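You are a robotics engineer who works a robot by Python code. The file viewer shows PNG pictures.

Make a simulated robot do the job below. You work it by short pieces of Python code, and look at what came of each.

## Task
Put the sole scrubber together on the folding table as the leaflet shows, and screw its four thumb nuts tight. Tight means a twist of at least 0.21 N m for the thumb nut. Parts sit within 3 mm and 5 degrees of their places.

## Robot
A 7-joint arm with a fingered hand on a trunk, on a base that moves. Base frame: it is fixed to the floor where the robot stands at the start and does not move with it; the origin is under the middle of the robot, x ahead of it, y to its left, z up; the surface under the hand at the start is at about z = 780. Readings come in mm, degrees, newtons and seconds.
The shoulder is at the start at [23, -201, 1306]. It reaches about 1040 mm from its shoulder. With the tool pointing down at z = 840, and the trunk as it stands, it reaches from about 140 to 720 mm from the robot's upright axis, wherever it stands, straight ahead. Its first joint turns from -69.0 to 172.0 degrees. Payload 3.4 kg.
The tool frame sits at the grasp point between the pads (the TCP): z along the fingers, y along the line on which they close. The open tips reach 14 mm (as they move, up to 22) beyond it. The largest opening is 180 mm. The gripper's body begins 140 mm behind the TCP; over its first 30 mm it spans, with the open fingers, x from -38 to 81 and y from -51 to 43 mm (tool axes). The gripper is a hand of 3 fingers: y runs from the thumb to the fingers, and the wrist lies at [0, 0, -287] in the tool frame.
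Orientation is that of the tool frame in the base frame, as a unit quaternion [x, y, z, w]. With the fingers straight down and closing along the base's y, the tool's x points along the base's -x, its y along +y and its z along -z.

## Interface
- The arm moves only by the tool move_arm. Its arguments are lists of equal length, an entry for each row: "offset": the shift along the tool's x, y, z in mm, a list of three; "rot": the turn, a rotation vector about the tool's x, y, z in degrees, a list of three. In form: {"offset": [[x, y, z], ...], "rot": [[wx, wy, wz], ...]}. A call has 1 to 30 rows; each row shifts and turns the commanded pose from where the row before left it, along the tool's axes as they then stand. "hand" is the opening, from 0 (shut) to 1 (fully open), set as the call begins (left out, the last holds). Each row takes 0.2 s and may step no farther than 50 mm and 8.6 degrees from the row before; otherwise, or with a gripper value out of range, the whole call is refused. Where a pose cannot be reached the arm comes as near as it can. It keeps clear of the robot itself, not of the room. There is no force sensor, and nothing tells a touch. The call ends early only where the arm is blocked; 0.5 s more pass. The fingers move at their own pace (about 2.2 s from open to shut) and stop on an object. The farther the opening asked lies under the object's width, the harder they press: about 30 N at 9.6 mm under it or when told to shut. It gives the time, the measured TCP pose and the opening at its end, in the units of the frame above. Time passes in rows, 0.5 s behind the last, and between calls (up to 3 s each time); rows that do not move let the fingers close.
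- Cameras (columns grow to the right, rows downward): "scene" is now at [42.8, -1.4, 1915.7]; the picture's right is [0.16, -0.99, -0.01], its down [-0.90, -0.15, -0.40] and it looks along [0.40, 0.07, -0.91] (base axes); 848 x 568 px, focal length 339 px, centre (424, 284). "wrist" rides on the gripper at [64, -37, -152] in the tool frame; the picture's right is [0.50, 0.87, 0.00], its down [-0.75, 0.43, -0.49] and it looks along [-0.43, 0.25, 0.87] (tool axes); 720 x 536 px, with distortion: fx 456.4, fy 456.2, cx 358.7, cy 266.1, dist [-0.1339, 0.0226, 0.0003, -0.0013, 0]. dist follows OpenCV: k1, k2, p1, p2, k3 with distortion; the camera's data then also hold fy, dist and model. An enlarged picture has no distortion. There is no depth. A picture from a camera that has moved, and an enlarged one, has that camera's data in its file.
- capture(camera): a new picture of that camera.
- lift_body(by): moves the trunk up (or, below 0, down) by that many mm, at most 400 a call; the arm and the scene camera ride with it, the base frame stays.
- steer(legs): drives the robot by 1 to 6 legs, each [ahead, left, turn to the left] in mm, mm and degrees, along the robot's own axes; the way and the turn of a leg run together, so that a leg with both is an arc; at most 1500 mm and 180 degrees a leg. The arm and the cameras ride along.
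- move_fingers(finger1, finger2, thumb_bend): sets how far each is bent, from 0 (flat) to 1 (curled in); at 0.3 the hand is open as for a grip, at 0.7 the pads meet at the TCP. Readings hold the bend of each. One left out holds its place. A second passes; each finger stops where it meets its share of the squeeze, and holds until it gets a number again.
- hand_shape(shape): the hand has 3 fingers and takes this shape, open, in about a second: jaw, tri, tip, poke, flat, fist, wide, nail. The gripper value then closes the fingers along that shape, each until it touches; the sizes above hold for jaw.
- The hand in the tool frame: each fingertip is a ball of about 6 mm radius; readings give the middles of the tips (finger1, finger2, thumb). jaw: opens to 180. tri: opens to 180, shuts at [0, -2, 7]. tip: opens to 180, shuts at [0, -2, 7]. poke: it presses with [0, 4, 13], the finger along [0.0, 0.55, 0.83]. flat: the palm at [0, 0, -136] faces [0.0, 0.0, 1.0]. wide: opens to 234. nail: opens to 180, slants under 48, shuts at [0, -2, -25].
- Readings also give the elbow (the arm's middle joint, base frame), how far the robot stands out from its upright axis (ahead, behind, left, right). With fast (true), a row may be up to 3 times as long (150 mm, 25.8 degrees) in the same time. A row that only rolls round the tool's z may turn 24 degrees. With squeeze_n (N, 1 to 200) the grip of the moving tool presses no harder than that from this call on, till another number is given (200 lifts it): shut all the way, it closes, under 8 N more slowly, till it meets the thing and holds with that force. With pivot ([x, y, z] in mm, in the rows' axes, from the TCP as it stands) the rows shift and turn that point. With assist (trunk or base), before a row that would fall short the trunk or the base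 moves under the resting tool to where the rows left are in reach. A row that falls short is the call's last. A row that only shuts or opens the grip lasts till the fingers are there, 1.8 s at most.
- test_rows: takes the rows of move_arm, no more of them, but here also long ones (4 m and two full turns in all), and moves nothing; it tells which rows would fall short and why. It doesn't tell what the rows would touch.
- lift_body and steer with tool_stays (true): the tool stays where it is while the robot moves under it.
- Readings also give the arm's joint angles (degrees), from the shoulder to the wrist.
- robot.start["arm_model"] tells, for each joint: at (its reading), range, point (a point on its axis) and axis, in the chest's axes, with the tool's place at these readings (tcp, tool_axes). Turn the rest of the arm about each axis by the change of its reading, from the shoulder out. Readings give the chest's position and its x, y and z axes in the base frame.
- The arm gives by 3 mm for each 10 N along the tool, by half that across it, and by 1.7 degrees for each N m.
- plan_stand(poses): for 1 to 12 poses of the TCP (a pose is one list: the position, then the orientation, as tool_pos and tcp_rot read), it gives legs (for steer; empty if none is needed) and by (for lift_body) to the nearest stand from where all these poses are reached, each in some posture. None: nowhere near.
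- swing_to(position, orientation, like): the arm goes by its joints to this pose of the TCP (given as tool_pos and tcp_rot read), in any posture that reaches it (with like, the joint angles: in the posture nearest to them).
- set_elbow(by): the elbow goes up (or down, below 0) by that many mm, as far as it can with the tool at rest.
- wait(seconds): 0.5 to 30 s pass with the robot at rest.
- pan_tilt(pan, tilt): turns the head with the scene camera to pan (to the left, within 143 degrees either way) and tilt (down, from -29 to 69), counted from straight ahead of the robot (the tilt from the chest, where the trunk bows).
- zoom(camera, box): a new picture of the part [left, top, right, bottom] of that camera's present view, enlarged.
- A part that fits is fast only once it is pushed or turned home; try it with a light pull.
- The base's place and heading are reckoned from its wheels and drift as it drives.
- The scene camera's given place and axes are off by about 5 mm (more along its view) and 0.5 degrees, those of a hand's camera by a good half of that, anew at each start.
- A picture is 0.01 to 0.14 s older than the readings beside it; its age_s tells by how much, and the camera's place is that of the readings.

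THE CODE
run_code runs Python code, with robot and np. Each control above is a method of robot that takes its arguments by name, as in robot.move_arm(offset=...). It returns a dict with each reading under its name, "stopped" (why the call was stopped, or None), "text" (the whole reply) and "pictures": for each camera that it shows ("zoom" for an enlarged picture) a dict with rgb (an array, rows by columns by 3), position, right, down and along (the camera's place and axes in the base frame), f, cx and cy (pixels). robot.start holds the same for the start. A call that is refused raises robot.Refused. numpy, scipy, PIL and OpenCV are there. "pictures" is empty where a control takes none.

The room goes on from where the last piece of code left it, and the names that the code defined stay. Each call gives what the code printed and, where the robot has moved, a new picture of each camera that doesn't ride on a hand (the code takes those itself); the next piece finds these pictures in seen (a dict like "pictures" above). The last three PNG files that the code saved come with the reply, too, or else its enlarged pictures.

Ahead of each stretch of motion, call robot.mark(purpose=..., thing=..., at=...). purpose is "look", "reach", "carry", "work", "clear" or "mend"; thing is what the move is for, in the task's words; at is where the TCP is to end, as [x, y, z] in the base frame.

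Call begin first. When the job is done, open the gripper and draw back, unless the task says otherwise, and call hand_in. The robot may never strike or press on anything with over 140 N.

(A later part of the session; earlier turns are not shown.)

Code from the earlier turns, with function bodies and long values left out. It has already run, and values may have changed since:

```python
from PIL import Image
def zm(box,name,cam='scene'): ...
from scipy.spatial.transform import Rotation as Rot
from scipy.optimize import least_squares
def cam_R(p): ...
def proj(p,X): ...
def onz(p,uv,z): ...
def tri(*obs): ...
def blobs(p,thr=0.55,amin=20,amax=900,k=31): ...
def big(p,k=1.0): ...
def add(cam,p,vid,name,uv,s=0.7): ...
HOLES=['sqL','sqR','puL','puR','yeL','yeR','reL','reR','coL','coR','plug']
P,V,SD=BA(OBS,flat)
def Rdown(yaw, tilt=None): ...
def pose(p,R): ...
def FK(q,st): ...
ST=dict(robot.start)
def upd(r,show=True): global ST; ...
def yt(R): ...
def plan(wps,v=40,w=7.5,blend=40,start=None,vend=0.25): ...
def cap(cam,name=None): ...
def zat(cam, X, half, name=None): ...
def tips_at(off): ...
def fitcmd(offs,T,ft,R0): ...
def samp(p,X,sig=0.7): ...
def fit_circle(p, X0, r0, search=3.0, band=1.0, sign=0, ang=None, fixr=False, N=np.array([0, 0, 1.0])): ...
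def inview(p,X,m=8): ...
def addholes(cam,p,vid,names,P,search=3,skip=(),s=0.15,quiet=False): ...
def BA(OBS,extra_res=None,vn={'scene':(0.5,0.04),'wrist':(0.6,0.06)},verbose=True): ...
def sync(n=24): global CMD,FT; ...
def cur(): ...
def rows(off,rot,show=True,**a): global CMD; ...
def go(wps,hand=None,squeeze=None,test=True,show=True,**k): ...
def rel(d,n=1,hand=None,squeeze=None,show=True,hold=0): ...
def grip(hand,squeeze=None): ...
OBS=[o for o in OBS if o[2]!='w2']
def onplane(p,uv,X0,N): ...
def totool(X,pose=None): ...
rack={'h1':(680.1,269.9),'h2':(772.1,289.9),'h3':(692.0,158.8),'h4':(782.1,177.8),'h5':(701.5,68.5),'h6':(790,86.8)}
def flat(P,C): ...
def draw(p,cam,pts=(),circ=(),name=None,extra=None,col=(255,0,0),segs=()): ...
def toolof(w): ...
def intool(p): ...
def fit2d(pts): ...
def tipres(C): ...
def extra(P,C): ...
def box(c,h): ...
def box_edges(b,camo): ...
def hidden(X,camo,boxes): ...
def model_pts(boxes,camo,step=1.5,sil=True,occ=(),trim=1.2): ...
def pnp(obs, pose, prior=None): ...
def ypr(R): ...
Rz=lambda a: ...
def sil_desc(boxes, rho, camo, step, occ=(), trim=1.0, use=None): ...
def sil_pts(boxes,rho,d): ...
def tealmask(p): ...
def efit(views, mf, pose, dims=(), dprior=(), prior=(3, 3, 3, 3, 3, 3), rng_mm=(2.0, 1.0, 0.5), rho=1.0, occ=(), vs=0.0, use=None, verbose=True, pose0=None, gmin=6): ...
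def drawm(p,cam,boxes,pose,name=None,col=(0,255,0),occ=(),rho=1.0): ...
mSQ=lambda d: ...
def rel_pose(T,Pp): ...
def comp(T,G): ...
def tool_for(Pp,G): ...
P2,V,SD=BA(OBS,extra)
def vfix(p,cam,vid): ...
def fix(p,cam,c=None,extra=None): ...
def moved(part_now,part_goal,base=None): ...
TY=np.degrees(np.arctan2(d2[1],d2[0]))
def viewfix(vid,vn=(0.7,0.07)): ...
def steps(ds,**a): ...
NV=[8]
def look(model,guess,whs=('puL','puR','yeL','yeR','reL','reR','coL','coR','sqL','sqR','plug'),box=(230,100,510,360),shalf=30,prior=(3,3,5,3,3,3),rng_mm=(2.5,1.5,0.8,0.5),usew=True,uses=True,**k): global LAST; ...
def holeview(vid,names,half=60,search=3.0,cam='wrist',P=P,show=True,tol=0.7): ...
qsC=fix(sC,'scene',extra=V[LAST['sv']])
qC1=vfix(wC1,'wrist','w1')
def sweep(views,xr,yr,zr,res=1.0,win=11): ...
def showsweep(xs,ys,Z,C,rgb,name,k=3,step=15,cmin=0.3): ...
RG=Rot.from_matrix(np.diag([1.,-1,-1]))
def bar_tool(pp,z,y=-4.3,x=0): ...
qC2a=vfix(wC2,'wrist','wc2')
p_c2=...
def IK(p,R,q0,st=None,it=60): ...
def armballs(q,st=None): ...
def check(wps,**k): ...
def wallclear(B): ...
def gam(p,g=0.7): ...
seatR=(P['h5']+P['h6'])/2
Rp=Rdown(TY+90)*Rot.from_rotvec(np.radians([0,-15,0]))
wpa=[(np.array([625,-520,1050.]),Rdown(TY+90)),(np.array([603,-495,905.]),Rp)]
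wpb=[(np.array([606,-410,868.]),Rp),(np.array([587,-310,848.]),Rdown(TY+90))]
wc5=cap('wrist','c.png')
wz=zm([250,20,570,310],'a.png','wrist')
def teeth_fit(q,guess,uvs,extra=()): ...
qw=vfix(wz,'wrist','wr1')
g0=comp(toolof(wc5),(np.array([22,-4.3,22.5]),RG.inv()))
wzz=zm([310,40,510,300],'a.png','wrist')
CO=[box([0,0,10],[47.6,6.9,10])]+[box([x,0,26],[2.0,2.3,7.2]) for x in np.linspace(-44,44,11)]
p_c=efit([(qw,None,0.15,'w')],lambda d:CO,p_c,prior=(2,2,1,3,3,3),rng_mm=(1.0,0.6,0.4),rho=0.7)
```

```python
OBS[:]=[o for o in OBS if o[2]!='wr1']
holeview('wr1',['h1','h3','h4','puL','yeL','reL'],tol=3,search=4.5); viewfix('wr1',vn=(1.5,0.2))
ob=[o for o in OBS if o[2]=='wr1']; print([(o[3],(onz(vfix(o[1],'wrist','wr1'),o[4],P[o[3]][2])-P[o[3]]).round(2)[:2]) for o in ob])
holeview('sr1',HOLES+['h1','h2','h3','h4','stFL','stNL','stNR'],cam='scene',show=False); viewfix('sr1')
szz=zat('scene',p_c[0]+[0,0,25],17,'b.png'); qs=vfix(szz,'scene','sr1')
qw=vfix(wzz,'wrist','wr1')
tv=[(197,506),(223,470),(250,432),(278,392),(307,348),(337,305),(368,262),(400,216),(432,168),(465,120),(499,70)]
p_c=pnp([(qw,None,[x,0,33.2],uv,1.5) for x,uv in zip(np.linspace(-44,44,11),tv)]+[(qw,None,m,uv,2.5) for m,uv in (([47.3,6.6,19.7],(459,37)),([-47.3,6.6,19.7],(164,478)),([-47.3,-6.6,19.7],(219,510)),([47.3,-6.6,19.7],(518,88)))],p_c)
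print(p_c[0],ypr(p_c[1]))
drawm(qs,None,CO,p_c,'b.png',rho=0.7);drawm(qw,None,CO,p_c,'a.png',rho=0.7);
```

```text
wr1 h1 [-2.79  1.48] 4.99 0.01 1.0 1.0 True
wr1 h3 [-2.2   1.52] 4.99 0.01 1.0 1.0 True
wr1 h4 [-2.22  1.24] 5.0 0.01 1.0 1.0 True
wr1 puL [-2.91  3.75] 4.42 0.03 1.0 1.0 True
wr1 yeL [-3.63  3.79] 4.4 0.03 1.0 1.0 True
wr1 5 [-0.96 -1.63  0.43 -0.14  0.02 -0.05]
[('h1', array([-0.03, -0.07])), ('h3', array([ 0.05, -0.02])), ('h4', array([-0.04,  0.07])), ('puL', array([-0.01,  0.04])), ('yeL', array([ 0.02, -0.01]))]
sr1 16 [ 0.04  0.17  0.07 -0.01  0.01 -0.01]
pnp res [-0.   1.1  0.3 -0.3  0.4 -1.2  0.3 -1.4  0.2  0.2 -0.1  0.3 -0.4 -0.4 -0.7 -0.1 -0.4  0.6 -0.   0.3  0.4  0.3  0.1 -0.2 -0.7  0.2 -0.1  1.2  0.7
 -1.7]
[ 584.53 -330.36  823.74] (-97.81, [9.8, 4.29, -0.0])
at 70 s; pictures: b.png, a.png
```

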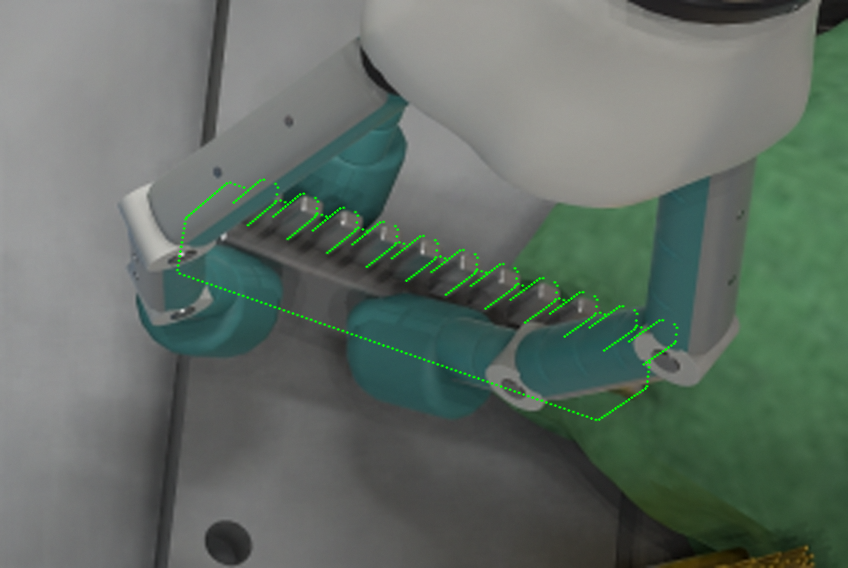

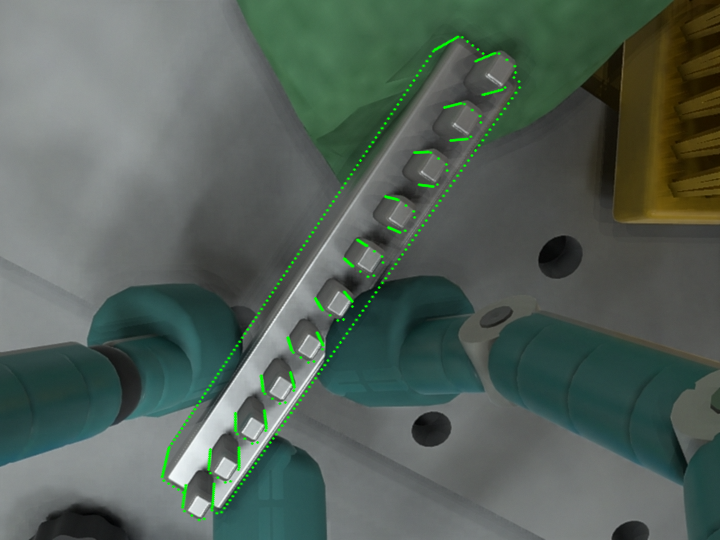

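```python
mCO=lambda d:[box([0,0,10],[d[0],d[1],10])]+[box([x,0,(19+d[2])/2],[d[4],d[5],(d[2]-19)/2]) for x in np.linspace(-d[3],d[3],11)]
pc0,dCO=efit([(qC1,None,0.25,'a'),(qC2a,None,0.2,'b'),(qsC,None,0.4,'c')],mCO,p_c2,[47.5,6.3,32.5,44,1.9,2.2],[1,1,2,1,.5,.5],vs=0.5,rho=0.7,rng_mm=(1.2,0.8,0.5))
CO=mCO(dCO); drawm(qC2a,None,CO,pc0,'c.png',rho=0.7)
ts=[(307,206),(346,220),(386,234),(425,248),(464,263),(503,277),(542,292),(582,307)]; xs_=np.linspace(-dCO[3],dCO[3],11); W2=dCO[1]-0.3
p_c=pnp([(qw,None,[x,0,dCO[2]],uv,1.5) for x,uv in zip(xs_,tv)]+[(qs,None,[x,0,dCO[2]],uv,3) for x,uv in zip(xs_[1:],ts)]+[(qw,None,m,uv,2.5) for m,uv in (([47.3,W2,19.7],(459,37)),([-47.3,W2,19.7],(164,478)),([-47.3,-W2,19.7],(219,510)),([47.3,-W2,19.7],(518,88)))],p_c)
print(p_c[0],ypr(p_c[1]))
p_c=efit([(qw,None,0.15,'w'),(qs,None,0.3,'s')],lambda d:CO,p_c,prior=(1,1,1,2,2,2),rng_mm=(0.8,0.5,0.4),rho=0.7,vs=0.2)
drawm(qs,None,CO,p_c,'b.png',rho=0.7);drawm(qw,None,CO,p_c,'a.png',rho=0.7);
```

```text
efit n [512, 503, 503] med 0.16 pos [ 684.77 -533.66  788.64] (-120.88, [-3.11, -4.96, 0.0]) sd [0.38 0.32 0.62 0.15 0.17 0.07] dims [47.93  6.37 34.61 44.05  2.39  1.89] [0.12 0.05 0.21 0.08 0.04 0.05] views [ 0.13  0.28  0.11  0.01 -0.15 -0.15 -0.14 -0.12 -0.01]
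pnp res [ 0.1  0.7  0.4 -0.7  0.5 -1.5  0.5 -1.7  0.3  0.   0.   0.3 -0.3 -0.3 -0.7  0.2 -0.5  1.1 -0.3  1.1 -0.   1.4 -0.1 -0.2  0.2 -0.1  0.2 -0.   0.4
  0.1  0.7 -0.2  1.  -0.1  1.3 -0.4  1.2 -0.6  0.5  2.4  1.  -0.1 -0.5 -0.2 -1.1 -0.9]
[ 583.57 -329.63  821.64] (-97.87, [10.3, 5.35, -0.0])
efit n [415, 237] med 0.31 pos [ 583.44 -329.79  822.04] (-98.07, [11.44, 5.95, -0.0]) sd [0.19 0.19 0.29 0.28 0.23 0.09] dims [] [] views [-0.06 -0.05 -0.01  0.05  0.04  0.03]
at 70 s; pictures: c.png, b.png, a.png
```

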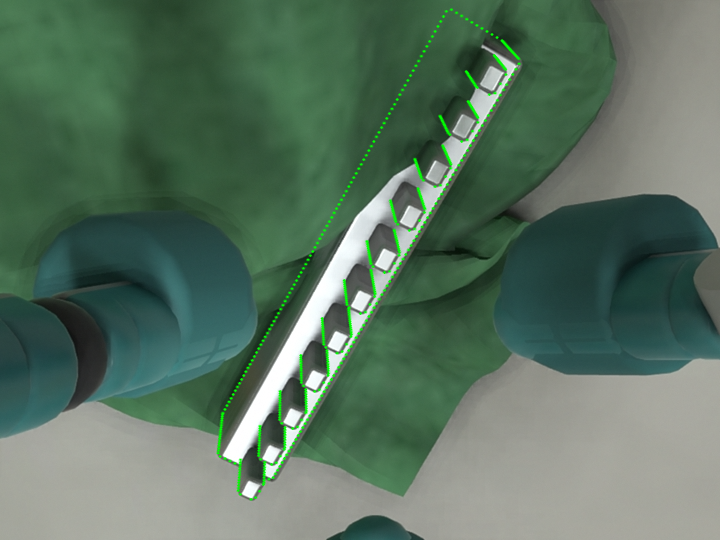

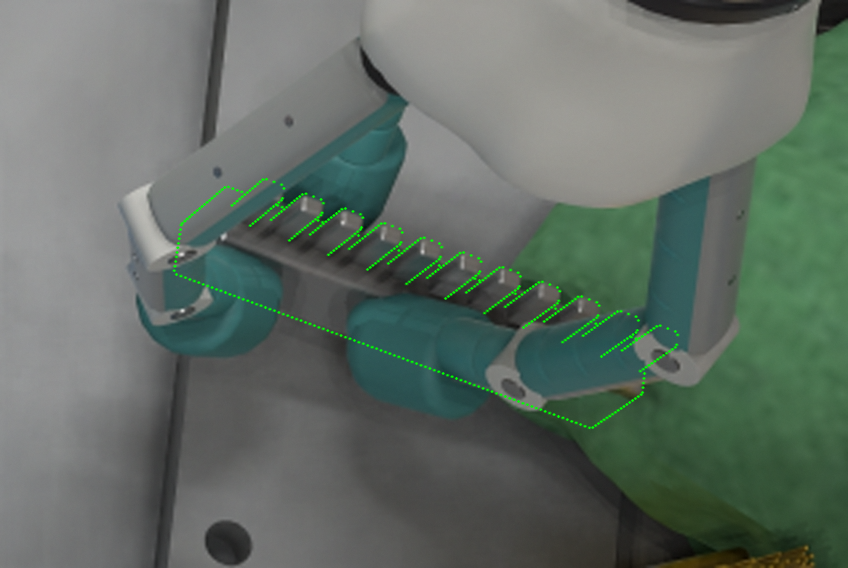

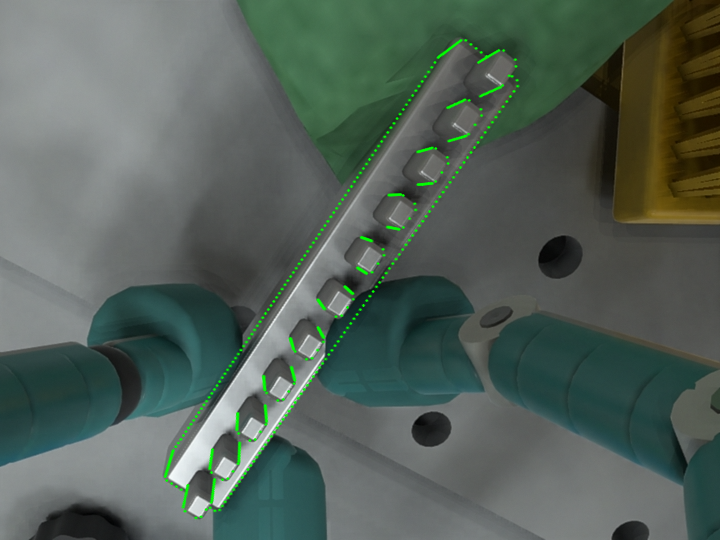

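```python
p_c=(np.array([583.5,-329.7,821.9]),Rot.from_rotvec(np.radians([10.8,5.6,0]))*Rz(-98))
goal=(seatR+[0,0,12],Rot.from_rotvec(np.radians([-1.5,0,0]))*Rz(TY-90))
wp=[moved(p_c,goal)]; print(wp[0][0],yt(wp[0][1])); check(wp,v=10,w=4)
check(wp+[(wp[0][0]-[0,0,14],wp[0][1])],v=10,w=4,blend=0)
```

```text
[ 589.43 -307.4   836.25] (90.71, [-11.84, -6.41, -0.0])
rows 6 q end [-63. 147.  20. 103. -91.  40.  61.] err 0.3 clear {'right': (240, 'elbow'), 'left': (646, 'wrist'), 'far': (283, 'wrist'), 'table': (177, 'hand')} | every row is in reach
rows 8 q end [-66. 147.  21. 102. -93.  39.  62.] err 0.3 clear {'right': (238, 'elbow'), 'left': (646, 'wrist'), 'far': (282, 'wrist'), 'table': (163, 'hand')} | every row is in reach
at 70 s; pictures: scene
```

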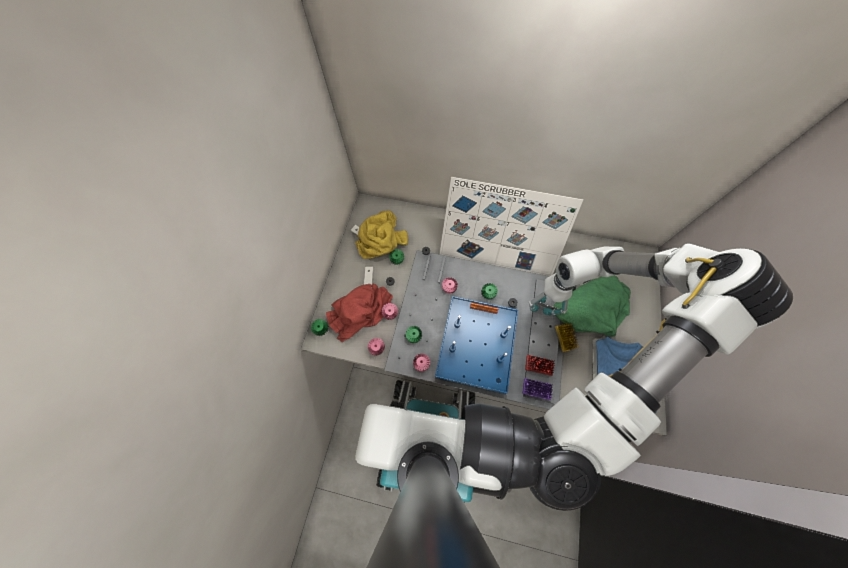

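```python
go(wp,v=10,w=4)
def viewfix(vid,vn=None):
    ob=[o for o in OBS if o[2]==vid and o[3] in P]
    if not ob: V[vid]=np.zeros(6); print(vid,'no holes'); return
    vn=vn or ((1.2,0.15) if ob[0][0]=='wrist' else (0.6,0.05))
    def res(x): return np.concatenate([(proj(fix(o[1],o[0],extra=x),P[o[3]])-o[4])/o[5] for o in ob]+[x[:3]/vn[0],x[3:]/vn[1]])
    so=least_squares(res,np.zeros(6),loss='soft_l1'); V[vid]=so.x; print(vid,[o[3] for o in ob] if len(ob)<7 else len(ob),V[vid],'maxres',abs(so.fun[:-6]).max().round(1))
def look(model,guess,whs=tuple(HOLES),box=(230,100,510,360),shalf=24,prior=(3,3,3,3,3,3),rng_mm=(2.0,1.2,0.7,0.4),usew=True,uses=True,rho=1.0,**k):
    n=NV[0]; NV[0]+=1; wv,sv_='w%d'%n,'s%d'%n
    w=cap('wrist'); wz=zm(list(box),'a.png','wrist'); sz=zat('scene',guess[0]+[0,0,15],shalf,'b.png')
    holeview(wv,list(whs),show=False,search=4,tol=1.6); holeview(sv_,HOLES+list(rack)+['stFL','stFR','stNL','stNR'],cam='scene',show=False)
    viewfix(wv); viewfix(sv_); q=vfix(wz,'wrist',wv); qs=vfix(sz,'scene',sv_)
    global LAST; LAST=dict(w=w,q=q,qs=qs,tool=toolof(w),wv=wv,sv=sv_)
    if model is None: return
    p=efit(([(q,None,0.15,'w')] if usew else [])+([(qs,None,0.3,'s')] if uses else []),lambda d:model,guess,vs=0.2,prior=prior,rng_mm=rng_mm,rho=rho,**k)
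    drawm(q,None,model,p,'a.png',rho=rho);drawm(qs,None,model,p,'b.png',rho=rho); print('tool by cam',toolof(w)[0]); return p
p_c=look(CO,goal,whs=('h1','h2','h3','h4'),box=(290,30,530,310),rho=0.7,shalf=18); print(p_c[0]-seatR)
```

```text
t 72.1 stop None pos [588.5, -307.3, 837.8] yaw/tilt (90.82, [-11.9, -6.18, -0.0]) gap 11.2 bend [0.66, 0.66, 0.68] 
  tips [[13.2, 8.8, 6.7], [-14.2, 6.3, 5.6], [0.0, -13.1, 7.9]] 
  q [-63.8, 147.4, 20.0, 102.5, -90.8, 40.0, 60.8] elb [445.2, -399.3, 1420.6] base [109.6, -2.3, -0.2] chest [119.5, -5.8, 1306.0]
  cmd [ 589.43 -307.4   836.25] (90.71, [-11.84, -6.41, -0.0]) meas-cmd [-0.93  0.1   1.55] [-0.07  0.25  0.08]
w11 ['h1', 'h3'] [-0.56 -1.53  0.79 -0.07  0.07 -0.03] maxres 0.2
s11 17 [-0.01  0.19  0.13 -0.01  0.   -0.02] maxres 0.9
efit n [392, 168] med 0.47 pos [ 589.02 -331.66  814.16] (-93.51, [-2.56, 1.38, 0.0]) sd [0.17 0.22 0.36 0.33 0.13 0.07] dims [] [] views [ 0.06  0.1  -0.01 -0.07 -0.1   0.  ]
tool by cam [ 587.85 -305.73  838.74]
[-1.1   0.59 11.44]
at 72 s; pictures: scene, a.png, b.png
```

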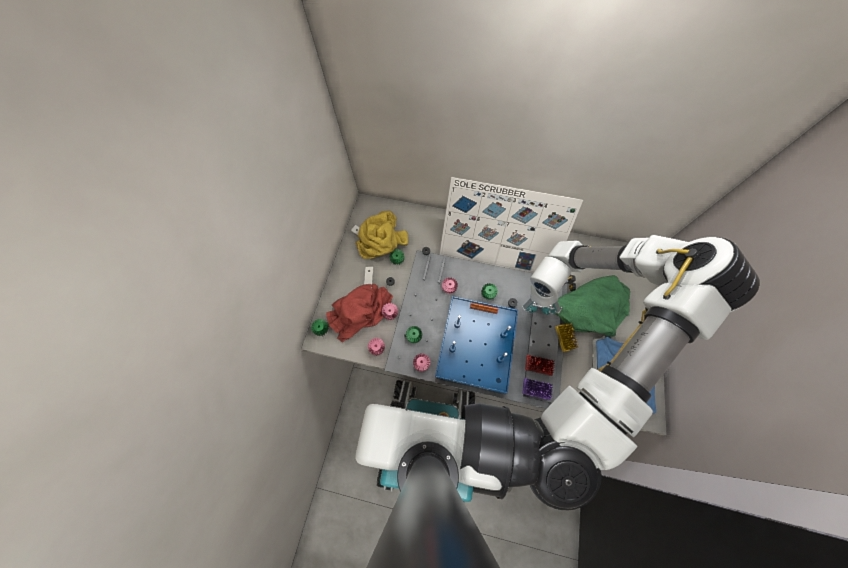

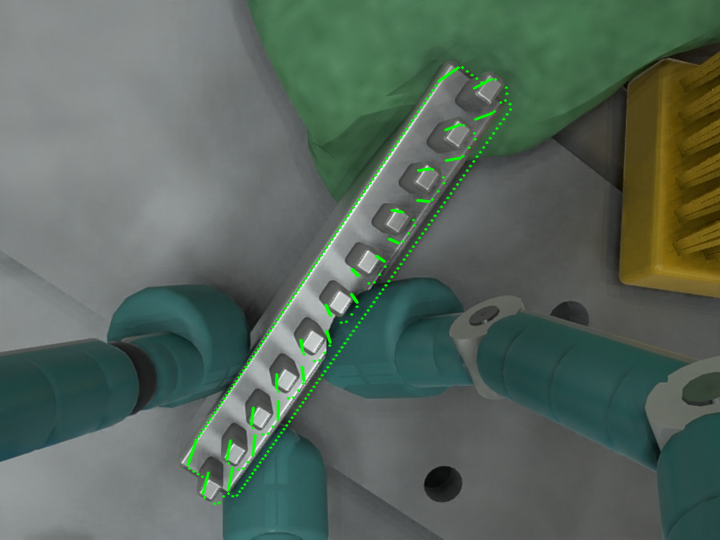

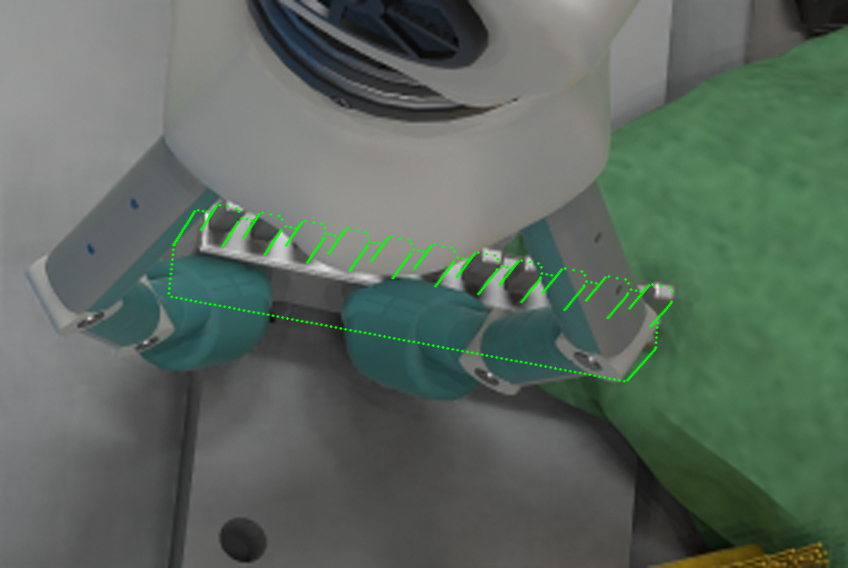

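```python
def campose(q): return (np.array(q['position']),Rot.from_matrix(cam_R(q).T))
pprev=(np.array([583.5,-329.7,821.9]),Rot.from_rotvec(np.radians([10.8,5.6,0]))*Rz(-98))
GC=rel_pose(campose(qw),pprev); pg=comp(campose(LAST['q']),GC); print(pg[0]-seatR,ypr(pg[1]))
tv2=[(211,489),(235,452),(260,416),(286,379),(312,342),(339,303),(367,262),(396,220),(426,178),(457,134),(488,89)]
p2=pnp([(LAST['q'],None,[x,0,dCO[2]],uv,1.5) for x,uv in zip(xs_,tv2)]+[(LAST['q'],None,m,uv,2.5) for m,uv in (([47.5,W2,19.7],(449,62)),([-47.5,W2,19.7],(181,461)))]+[(LAST['qs'],None,[xs_[i],0,dCO[2]],uv,2) for i,uv in((10,(664,290)),(6,(492,255)),(0,(232,204)))],pg,prior=np.array([1,1,1,2,2,2.]))
print(p2[0]-seatR,ypr(p2[1]), p2[0]+p2[1].apply([-25,0,-6])-P['h5'], p2[0]+p2[1].apply([25,0,-6])-P['h6'])
drawm(LAST['q'],None,CO,p2,'a.png',rho=.7);
```

```text
[ 1.25  0.83 12.68] (-93.64, [-1.49, 0.09, 0.0])
pnp res [-0.6 -0.5 -0.2  0.7 -0.1  0.5 -0.2  0.4  0.1 -0.4  0.3 -0.5  0.4 -0.1  0.3  0.2  0.1 -0.3 -0.2 -0.2  0.1 -0.4  1.3 -0.2 -0.2  0.7 -0.7 -0.3 -1.2
  0.2  0.2  0.5  0.1 -0.1 -0.9  0.1 -0.3 -0. ]
[ 1.39  0.71 11.77] (-93.65, [-1.28, -0.58, 0.0]) [1.44 0.54 5.21] [1.46 0.61 6.34]
at 72 s; pictures: a.png
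```

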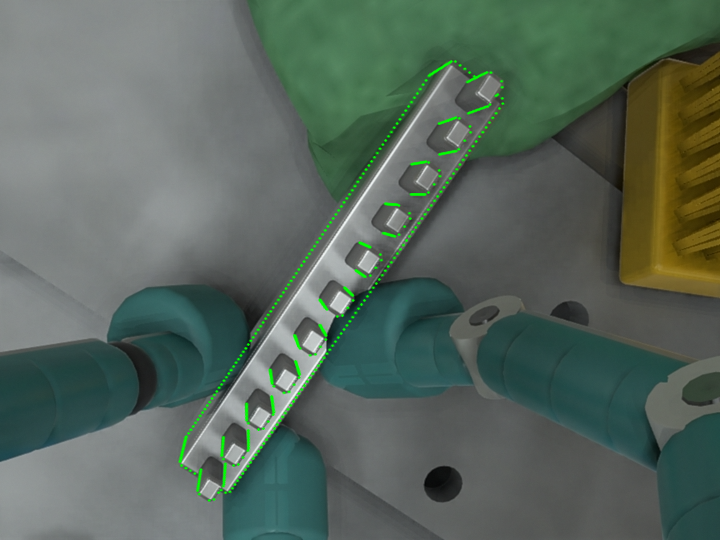

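```python
steps([[-1.4,-0.6,-1],[0,0,-2.5],[0,0,-3],[0,0,-3],[0,0,-2.5]])
look(None,(seatR,Rz(TY-90)),whs=('h1','h2','h3','h4'),box=(290,30,530,310),shalf=18)
pg=comp(campose(LAST['q']),rel_pose(campose(qw),pprev)); print(pg[0]-seatR,ypr(pg[1])); drawm(LAST['q'],None,CO,pg,'a.png',rho=.7); drawm(LAST['qs'],None,CO,pg,'b.png',rho=.7);
```

```text
t 73.7 stop None pos [587.5, -305.3, 826.1] yaw/tilt (90.73, [-11.9, -6.17, -0.0]) gap 11.5 bend [0.65, 0.66, 0.67] 
  tips [[14.2, 10.0, 8.8], [-12.0, 10.3, 9.5], [0.0, -12.4, 6.8]] 
  q [-66.2, 145.6, 22.6, 102.0, -93.6, 41.8, 62.0] elb [442.8, -406.9, 1402.6] base [109.5, -2.3, -0.2] chest [118.3, -5.1, 1305.0]
  cmd [ 588.03 -308.    824.25] (90.71, [-11.84, -6.41, -0.0]) meas-cmd [-0.53  2.7   1.85] [-0.05  0.25 -0.  ]
w12 ['h1', 'h3'] [-0.42 -0.18  0.24 -0.01  0.03  0.  ] maxres 0.0
s12 16 [-0.09 -0.09  0.02 -0.    0.   -0.01] maxres 0.7
[-0.93  1.44  1.1 ] (-93.64, [-1.55, 0.08, 0.0])
at 77 s; pictures: scene, a.png, b.png
```

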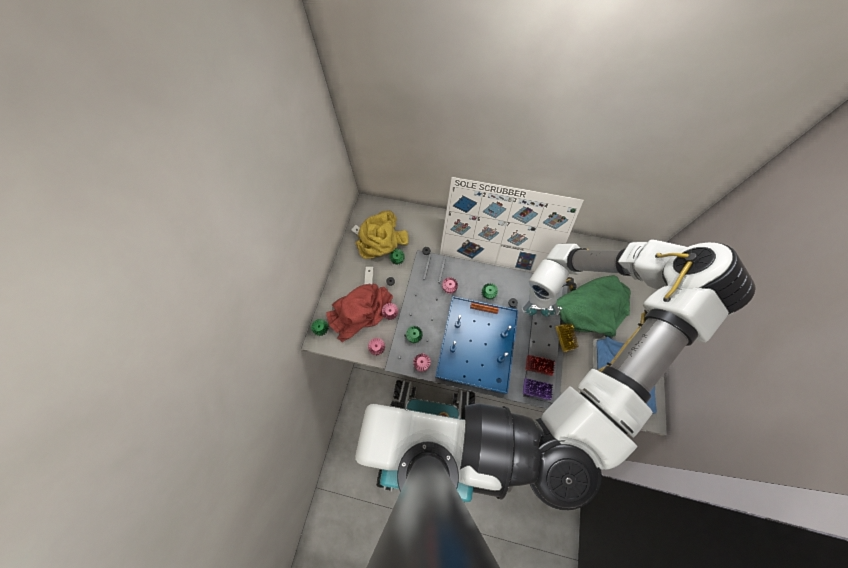

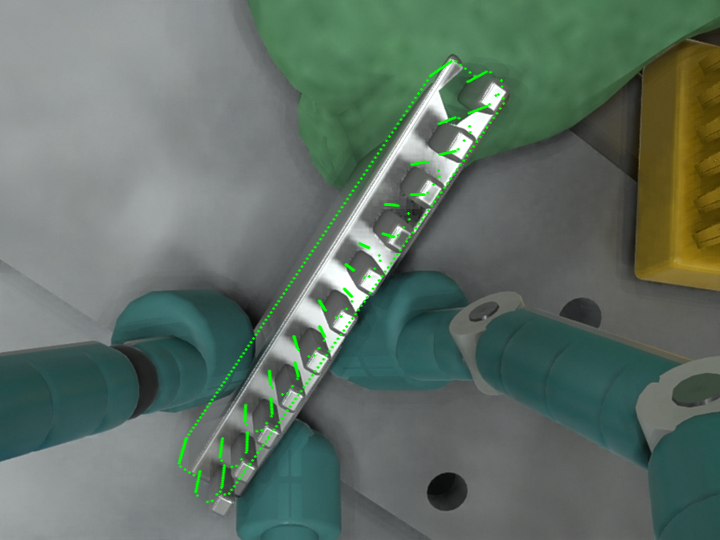

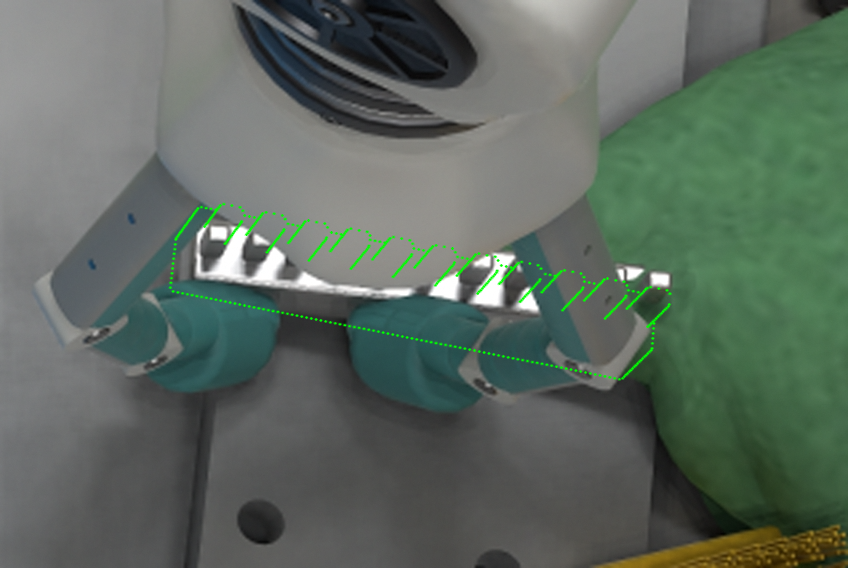

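```python
tv3=[(221,504),(243,472),(267,436),(292,400),(317,362),(343,323),(370,281),(398,237),(429,192),(461,144),(495,96)]
p3=pnp([(LAST['q'],None,[x,0,dCO[2]],uv,2) for x,uv in zip(xs_,tv3)]+[(LAST['q'],None,m,uv,2.5) for m,uv in (([47.5,W2,19.7],(453,57)),([-47.5,W2,19.7],(191,475)))]+[(LAST['qs'],None,[xs_[i],0,dCO[2]],uv,2) for i,uv in((10,(660,279)),(0,(218,232)))]+[(LAST['qs'],None,[-47.5,-W2,19.7],(195,276),3)],pg)
print(p3[0]-seatR,ypr(p3[1]), p3[0]+p3[1].apply([-25,0,-8])-P['h5'], p3[0]+p3[1].apply([25,0,-8])-P['h6'])
drawm(LAST['q'],None,CO,p3,'a.png',rho=.7);drawm(LAST['qs'],None,CO,p3,'b.png',rho=.7); zc=zat('scene',[600,-450,830],55,'c.png')
```

```text
pnp res [ 0.2  0.9  0.4 -0.1  0.   0.3 -0.3  0.  -0.2 -0.  -0.1 -0.4  0.2 -0.1  0.5  0.3 -0.   0.1 -0.4  0.5 -1.  -0.3  0.9 -1.   0.  -1.2  0.   0.4  0.4
 -0.4 -1.4  0.1]
[-0.35 -0.15  5.18] (-90.64, [-8.13, -4.23, 0.0]) [-0.96 -1.5  -6.25] [ 1.44 -1.05  0.81]
at 77 s; pictures: a.png, b.png, c.png
```

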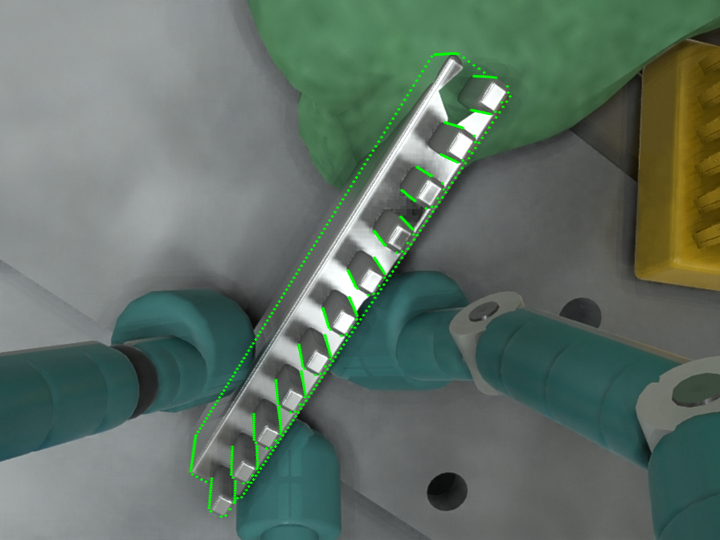

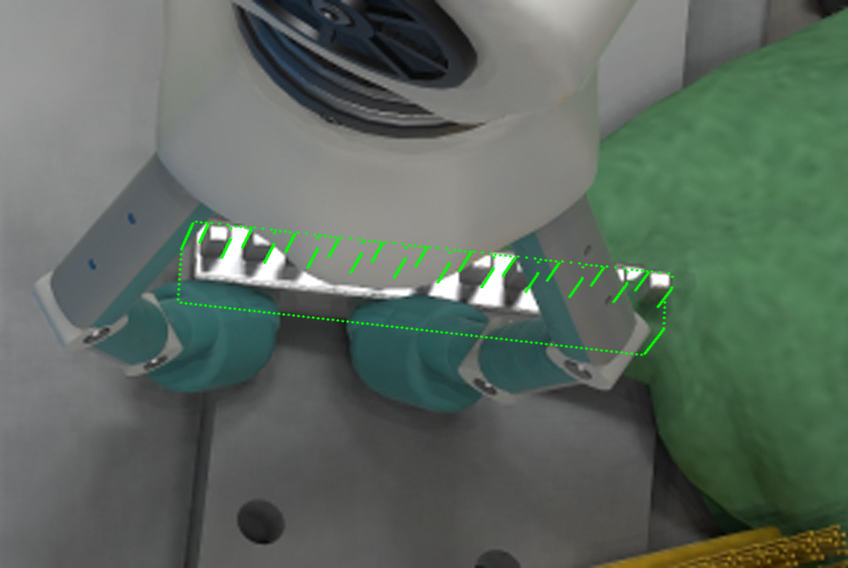

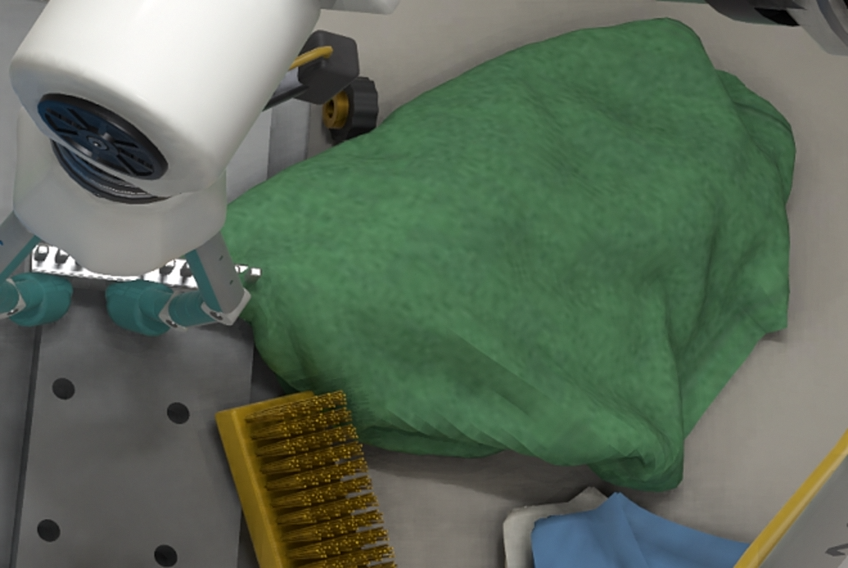

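```python
robot.mark(purpose='clear',thing='grey comb',at=[580,-330,935])
rel([0,0,0.5],1,hand=0.2,hold=1,show=False)
p,R=cur(); up=R.apply([0,0,-1])
go([(p+up*45,R),(np.array([580,-335,935.]),Rdown(88))],v=30,blend=20)
zc=zat('scene',[600,-420,830],55,'c.png'); zb=zat('scene',seatR+[0,0,20],18,'b.png'); w=cap('wrist','a.png')
qa=np.array(ST['joint angles'])
for seed in ([45,60,-47,85,-115,90,30],[30,70,-30,90,-100,80,20]):
    qb,e=IK([605,-480,935],Rdown(88),seed); print(qb.round(0),e)
    for s in np.linspace(0,1,9):
        q=qa+(qb-qa)*s; t,Rr,pts=FK(q,ST); print('  ',t.round(0),yt(Rr),pts[3].round(0),wallclear(armballs(q))['right'])
```

```text
t 80.8 stop None pos [581.3, -333.4, 936.1] yaw/tilt (87.89, [0.25, 0.4, 0.0]) gap 35.7 bend [0.62, 0.62, 0.62] 
  tips [[20.9, 12.2, 7.2], [-20.7, 12.8, 7.8], [0.0, -24.1, 7.5]] 
  q [-51.5, 126.3, 23.9, 101.7, -72.0, 54.5, 31.2] elb [342.0, -504.2, 1426.9] base [109.5, -2.3, -0.2] chest [118.7, -7.1, 1302.9]
  cmd [ 580. -335.  935.] (88.0, [0.0, 0.0, 0.0]) meas-cmd [1.3 1.6 1.1] [ 0.25  0.4  -0.11]
[  46.   71.  -43.   84. -104.   92.    9.] 0.009498697261313967
   [ 579. -328.  939.] (88.1, [-0.12, 0.36, 0.0]) [ 343. -503. 1426.] (145, 'elbow')
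   [ 583. -423.  974.] (82.92, [-4.6, -2.65, -0.0]) [ 286. -532. 1434.] (112, 'elbow')
   [ 568. -497.  995.] (78.15, [-6.93, -3.88, -0.0]) [ 235. -554. 1422.] (85, 'elbow')
   [ 548. -545.  997.] (74.58, [-7.16, -3.96, -0.0]) [ 195. -571. 1393.] (65, 'elbow')
   [ 532. -568.  984.] (72.84, [-5.72, -3.44, -0.0]) [ 171. -582. 1354.] (53, 'elbow')
   [ 529. -568.  962.] (73.37, [-3.36, -2.64, -0.0]) [ 166. -585. 1310.] (48, 'elbow')
   [ 542. -550.  942.] (76.25, [-1.0, -1.7, -0.0]) [ 181. -582. 1268.] (53, 'elbow')
   [ 568. -518.  931.] (81.29, [0.4, -0.73, 0.0]) [ 212. -573. 1235.] (65, 'elbow')
   [ 605. -480.  935.] (88.0, [0.0, -0.0, 0.0]) [ 256. -557. 1217.] (84, 'elbow')
[  40.   69.  -34.   84. -107.   95.    8.] 0.025815750363733545
   [ 579. -328.  939.] (88.1, [-0.12, 0.36, 0.0]) [ 343. -503. 1426.] (145, 'elbow')
   [ 584. -421.  974.] (83.44, [-4.5, -2.69, -0.0]) [ 287. -532. 1431.] (112, 'elbow')
   [ 571. -493.  994.] (79.09, [-6.92, -3.98, -0.0]) [ 237. -555. 1417.] (84, 'elbow')
   [ 552. -542.  997.] (75.76, [-7.38, -4.1, -0.0]) [ 197. -572. 1388.] (64, 'elbow')
   [ 537. -566.  985.] (74.07, [-6.21, -3.58, -0.0]) [ 173. -582. 1347.] (52, 'elbow')
   [ 533. -568.  965.] (74.44, [-4.05, -2.75, -0.0]) [ 168. -585. 1301.] (49, 'elbow')
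   [ 544. -551.  945.] (77.01, [-1.73, -1.78, -0.0]) [ 181. -581. 1258.] (54, 'elbow')
   [ 569. -520.  933.] (81.66, [-0.11, -0.79, -0.0]) [ 212. -570. 1222.] (67, 'elbow')
   [ 605. -480.  935.] (88.0, [0.0, 0.0, 0.0]) [ 256. -553. 1199.] (89, 'elbow')
at 81 s; pictures: scene, c.png, b.png, a.png
```

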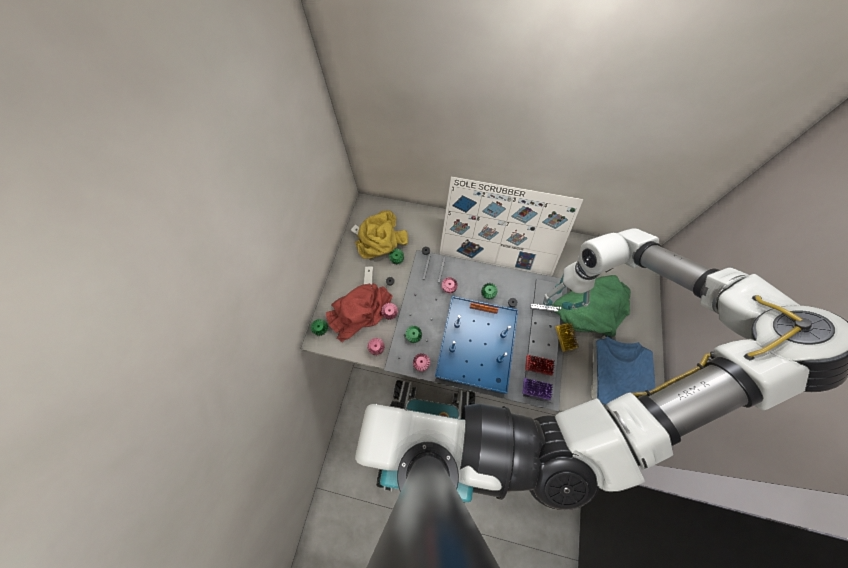

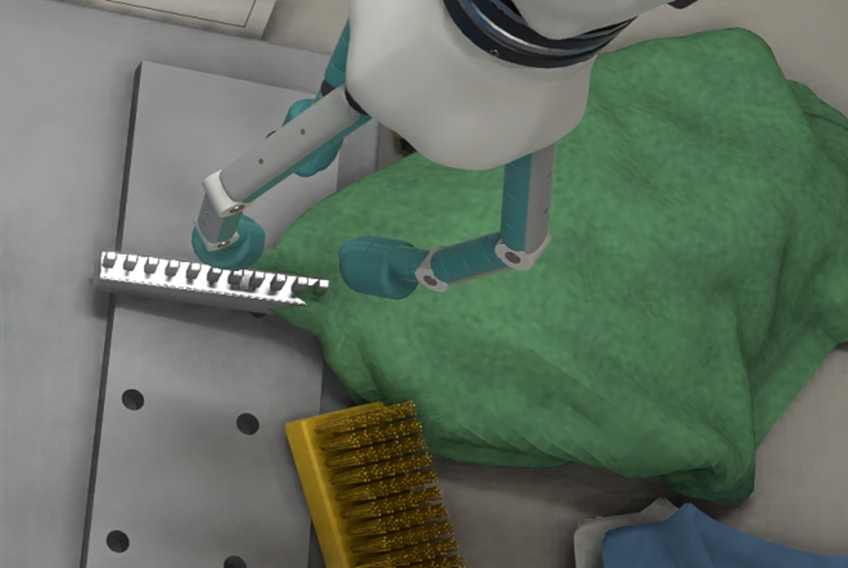

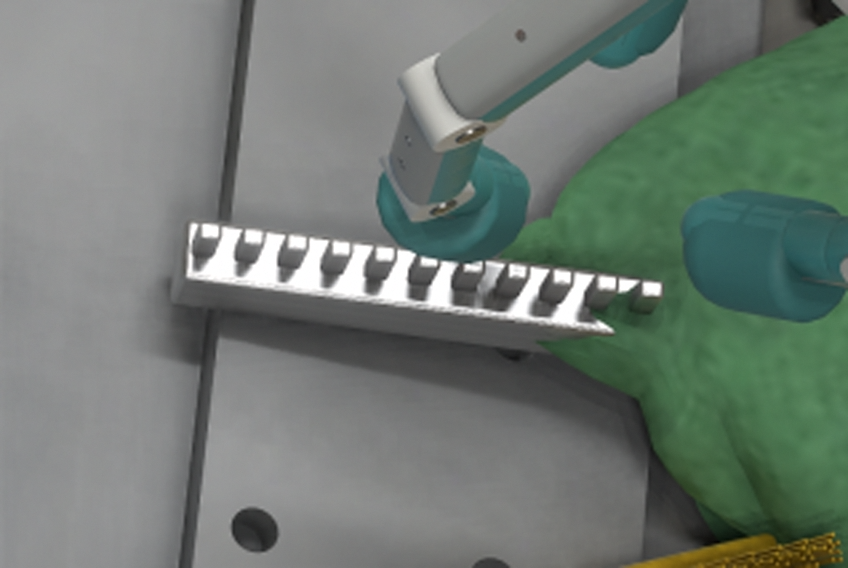

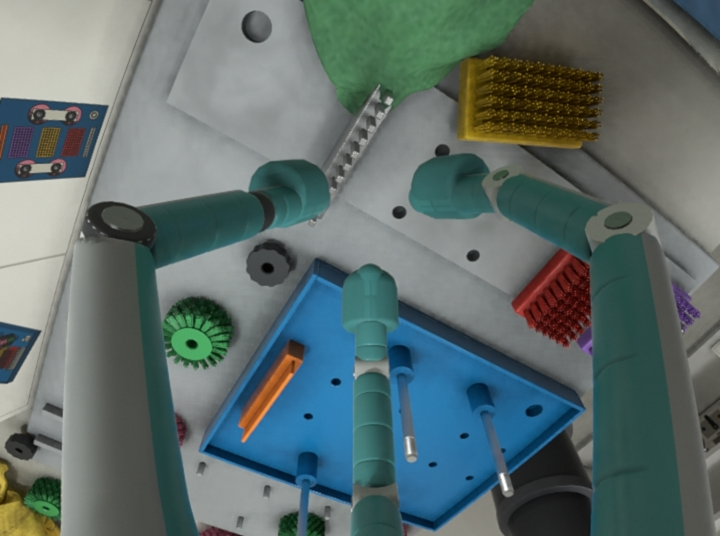

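```python
qb,e=IK([597,-490,935],Rdown(88),[46,68,-45,84,-106,92,10]); print(qb.round(1))
robot.mark(purpose='mend',thing='green shirt on the comb',at=[597,-497,802])
r=upd(robot.swing_to(position=[597,-490,935],orientation=[float(v) for v in Rdown(88).as_quat()],like=[float(v) for v in qb]))
sync()
if r['stopped'] is None:
    go([(np.array([597,-497,802.]),Rdown(88))],v=26,hand=0.34,vend=0.15)
zc=zat('scene',[600,-450,830],55,'c.png'); w=cap('wrist','a.png')
```

```text
[  44.9   72.8  -43.2   84.1 -102.4   91.     7.9]
t 85.0 stop None pos [596.7, -489.5, 934.8] yaw/tilt (87.89, [-0.16, 0.0, 0.0]) gap 35.7 bend [0.62, 0.62, 0.62] 
  tips [[20.9, 12.2, 7.2], [-20.7, 12.8, 7.8], [0.0, -24.1, 7.5]] 
  q [44.3, 72.5, -42.3, 85.4, -103.2, 91.6, 9.4] elb [245.4, -563.0, 1225.3] base [109.6, -2.3, -0.2] chest [119.2, -7.1, 1306.1]
CMD [ 596.98 -490.02  934.99] (88.0, [0.0, 0.0, 0.0]) res 0.27 FT [[21.1, 12.1, 6.9], [-21.0, 13.0, 8.0], [0.0, -23.9, 7.0]]
t 87.2 stop None pos [596.0, -496.9, 804.0] yaw/tilt (87.73, [-0.01, -0.49, -0.0]) gap 61.3 bend [0.57, 0.56, 0.56] 
  tips [[31.6, 18.2, 6.8], [-32.4, 18.2, 6.6], [-0.2, -36.5, 6.3]] 
  q [35.5, 67.4, -45.9, 77.0, -106.7, 77.2, 5.8] elb [249.7, -547.6, 1178.9] base [109.6, -2.3, -0.2] chest [118.1, -7.7, 1305.6]
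  cmd [ 597. -497.  802.] (88.0, [0.0, 0.0, 0.0]) meas-cmd [-1.   0.1  2. ] [-0.01 -0.49 -0.27]
at 88 s; pictures: scene, c.png, a.png
```

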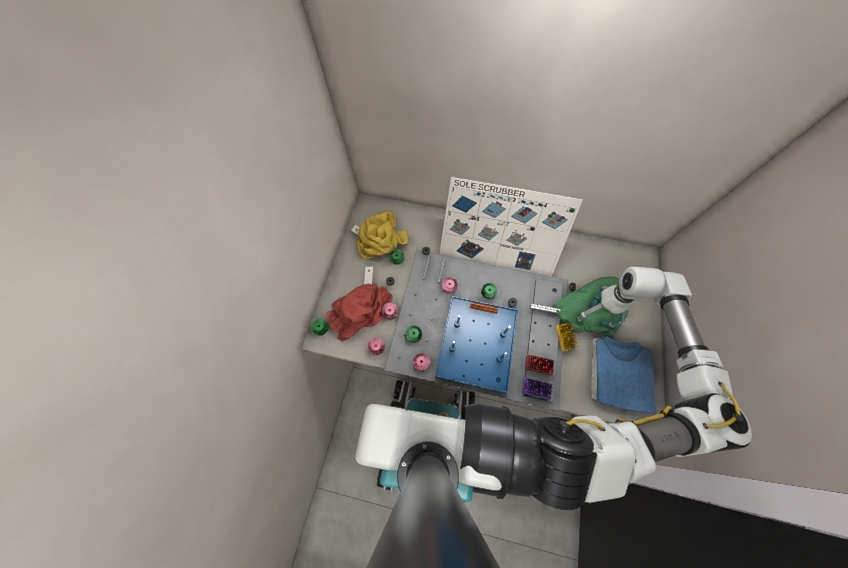

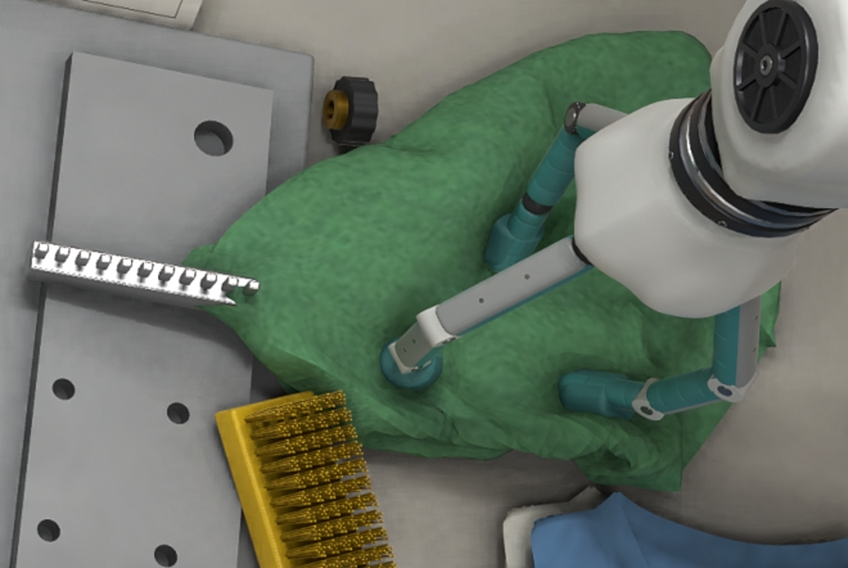

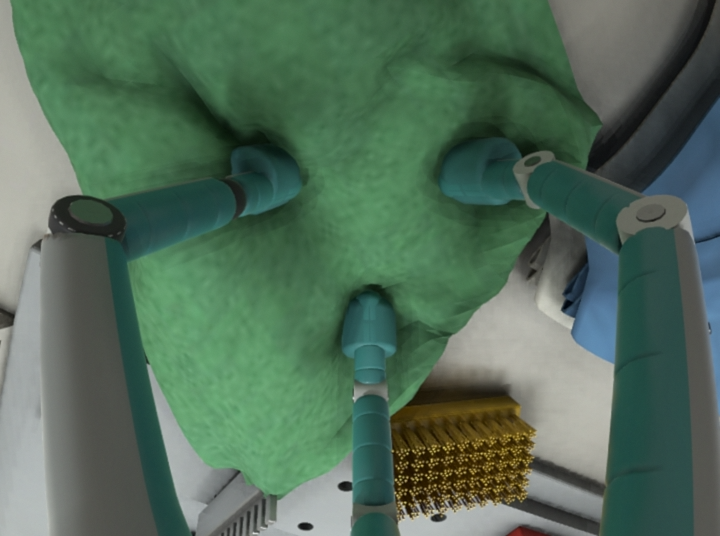

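```python
grip(0.0,15)
zc=zat('scene',[600,-450,830],55,'c.png'); w=cap('wrist','a.png')
```

```text
t 90.7 stop None pos [597.6, -497.5, 804.0] yaw/tilt (87.89, [-0.01, -0.49, -0.0]) gap 42.5 bend [0.6, 0.61, 0.6] 
  tips [[25.4, 14.1, 7.9], [-24.4, 13.3, 8.0], [0.9, -28.6, 7.6]] 
  q [35.5, 67.3, -45.9, 76.9, -106.7, 77.1, 5.8] elb [249.7, -547.6, 1178.9] base [109.6, -2.3, -0.2] chest [118.5, -7.8, 1305.6]
  cmd [ 597. -497.  802.] (88.0, [0.0, 0.0, 0.0]) meas-cmd [ 0.6 -0.5  2. ] [-0.01 -0.49 -0.11]
at 92 s; pictures: scene, c.png, a.png
```

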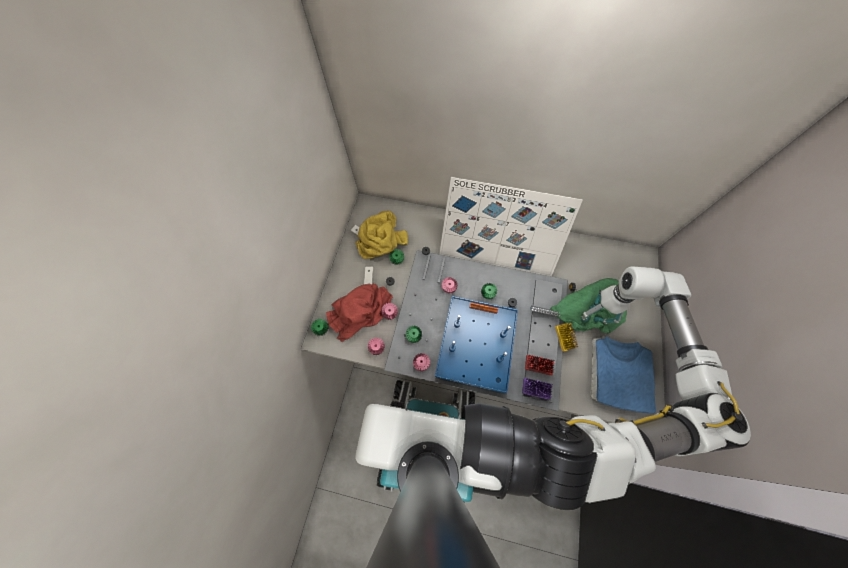

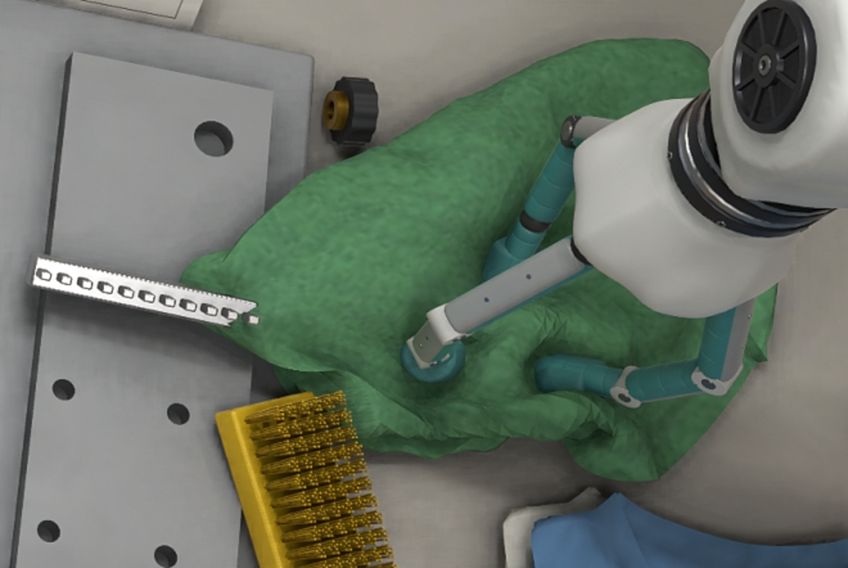

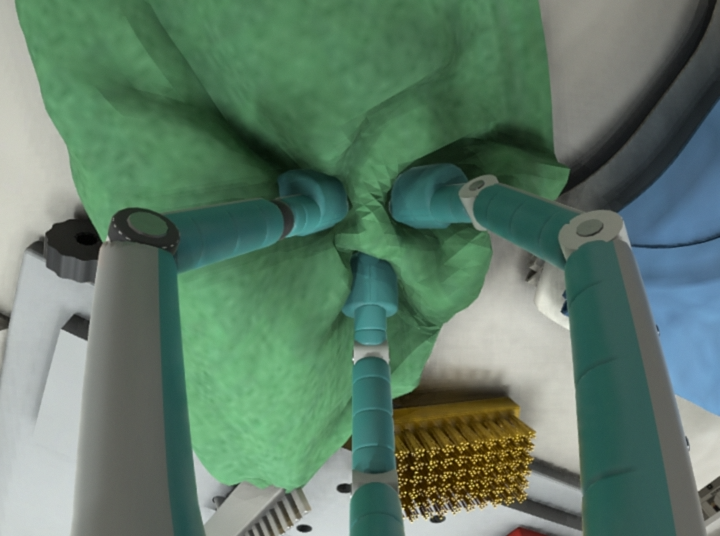

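```python
zb=zat('scene',seatR+[0,0,20],16,'b.png'); za=zm([170,420,370,536],'a.png','wrist')
```

```text
at 93 s; pictures: b.png, a.png
```

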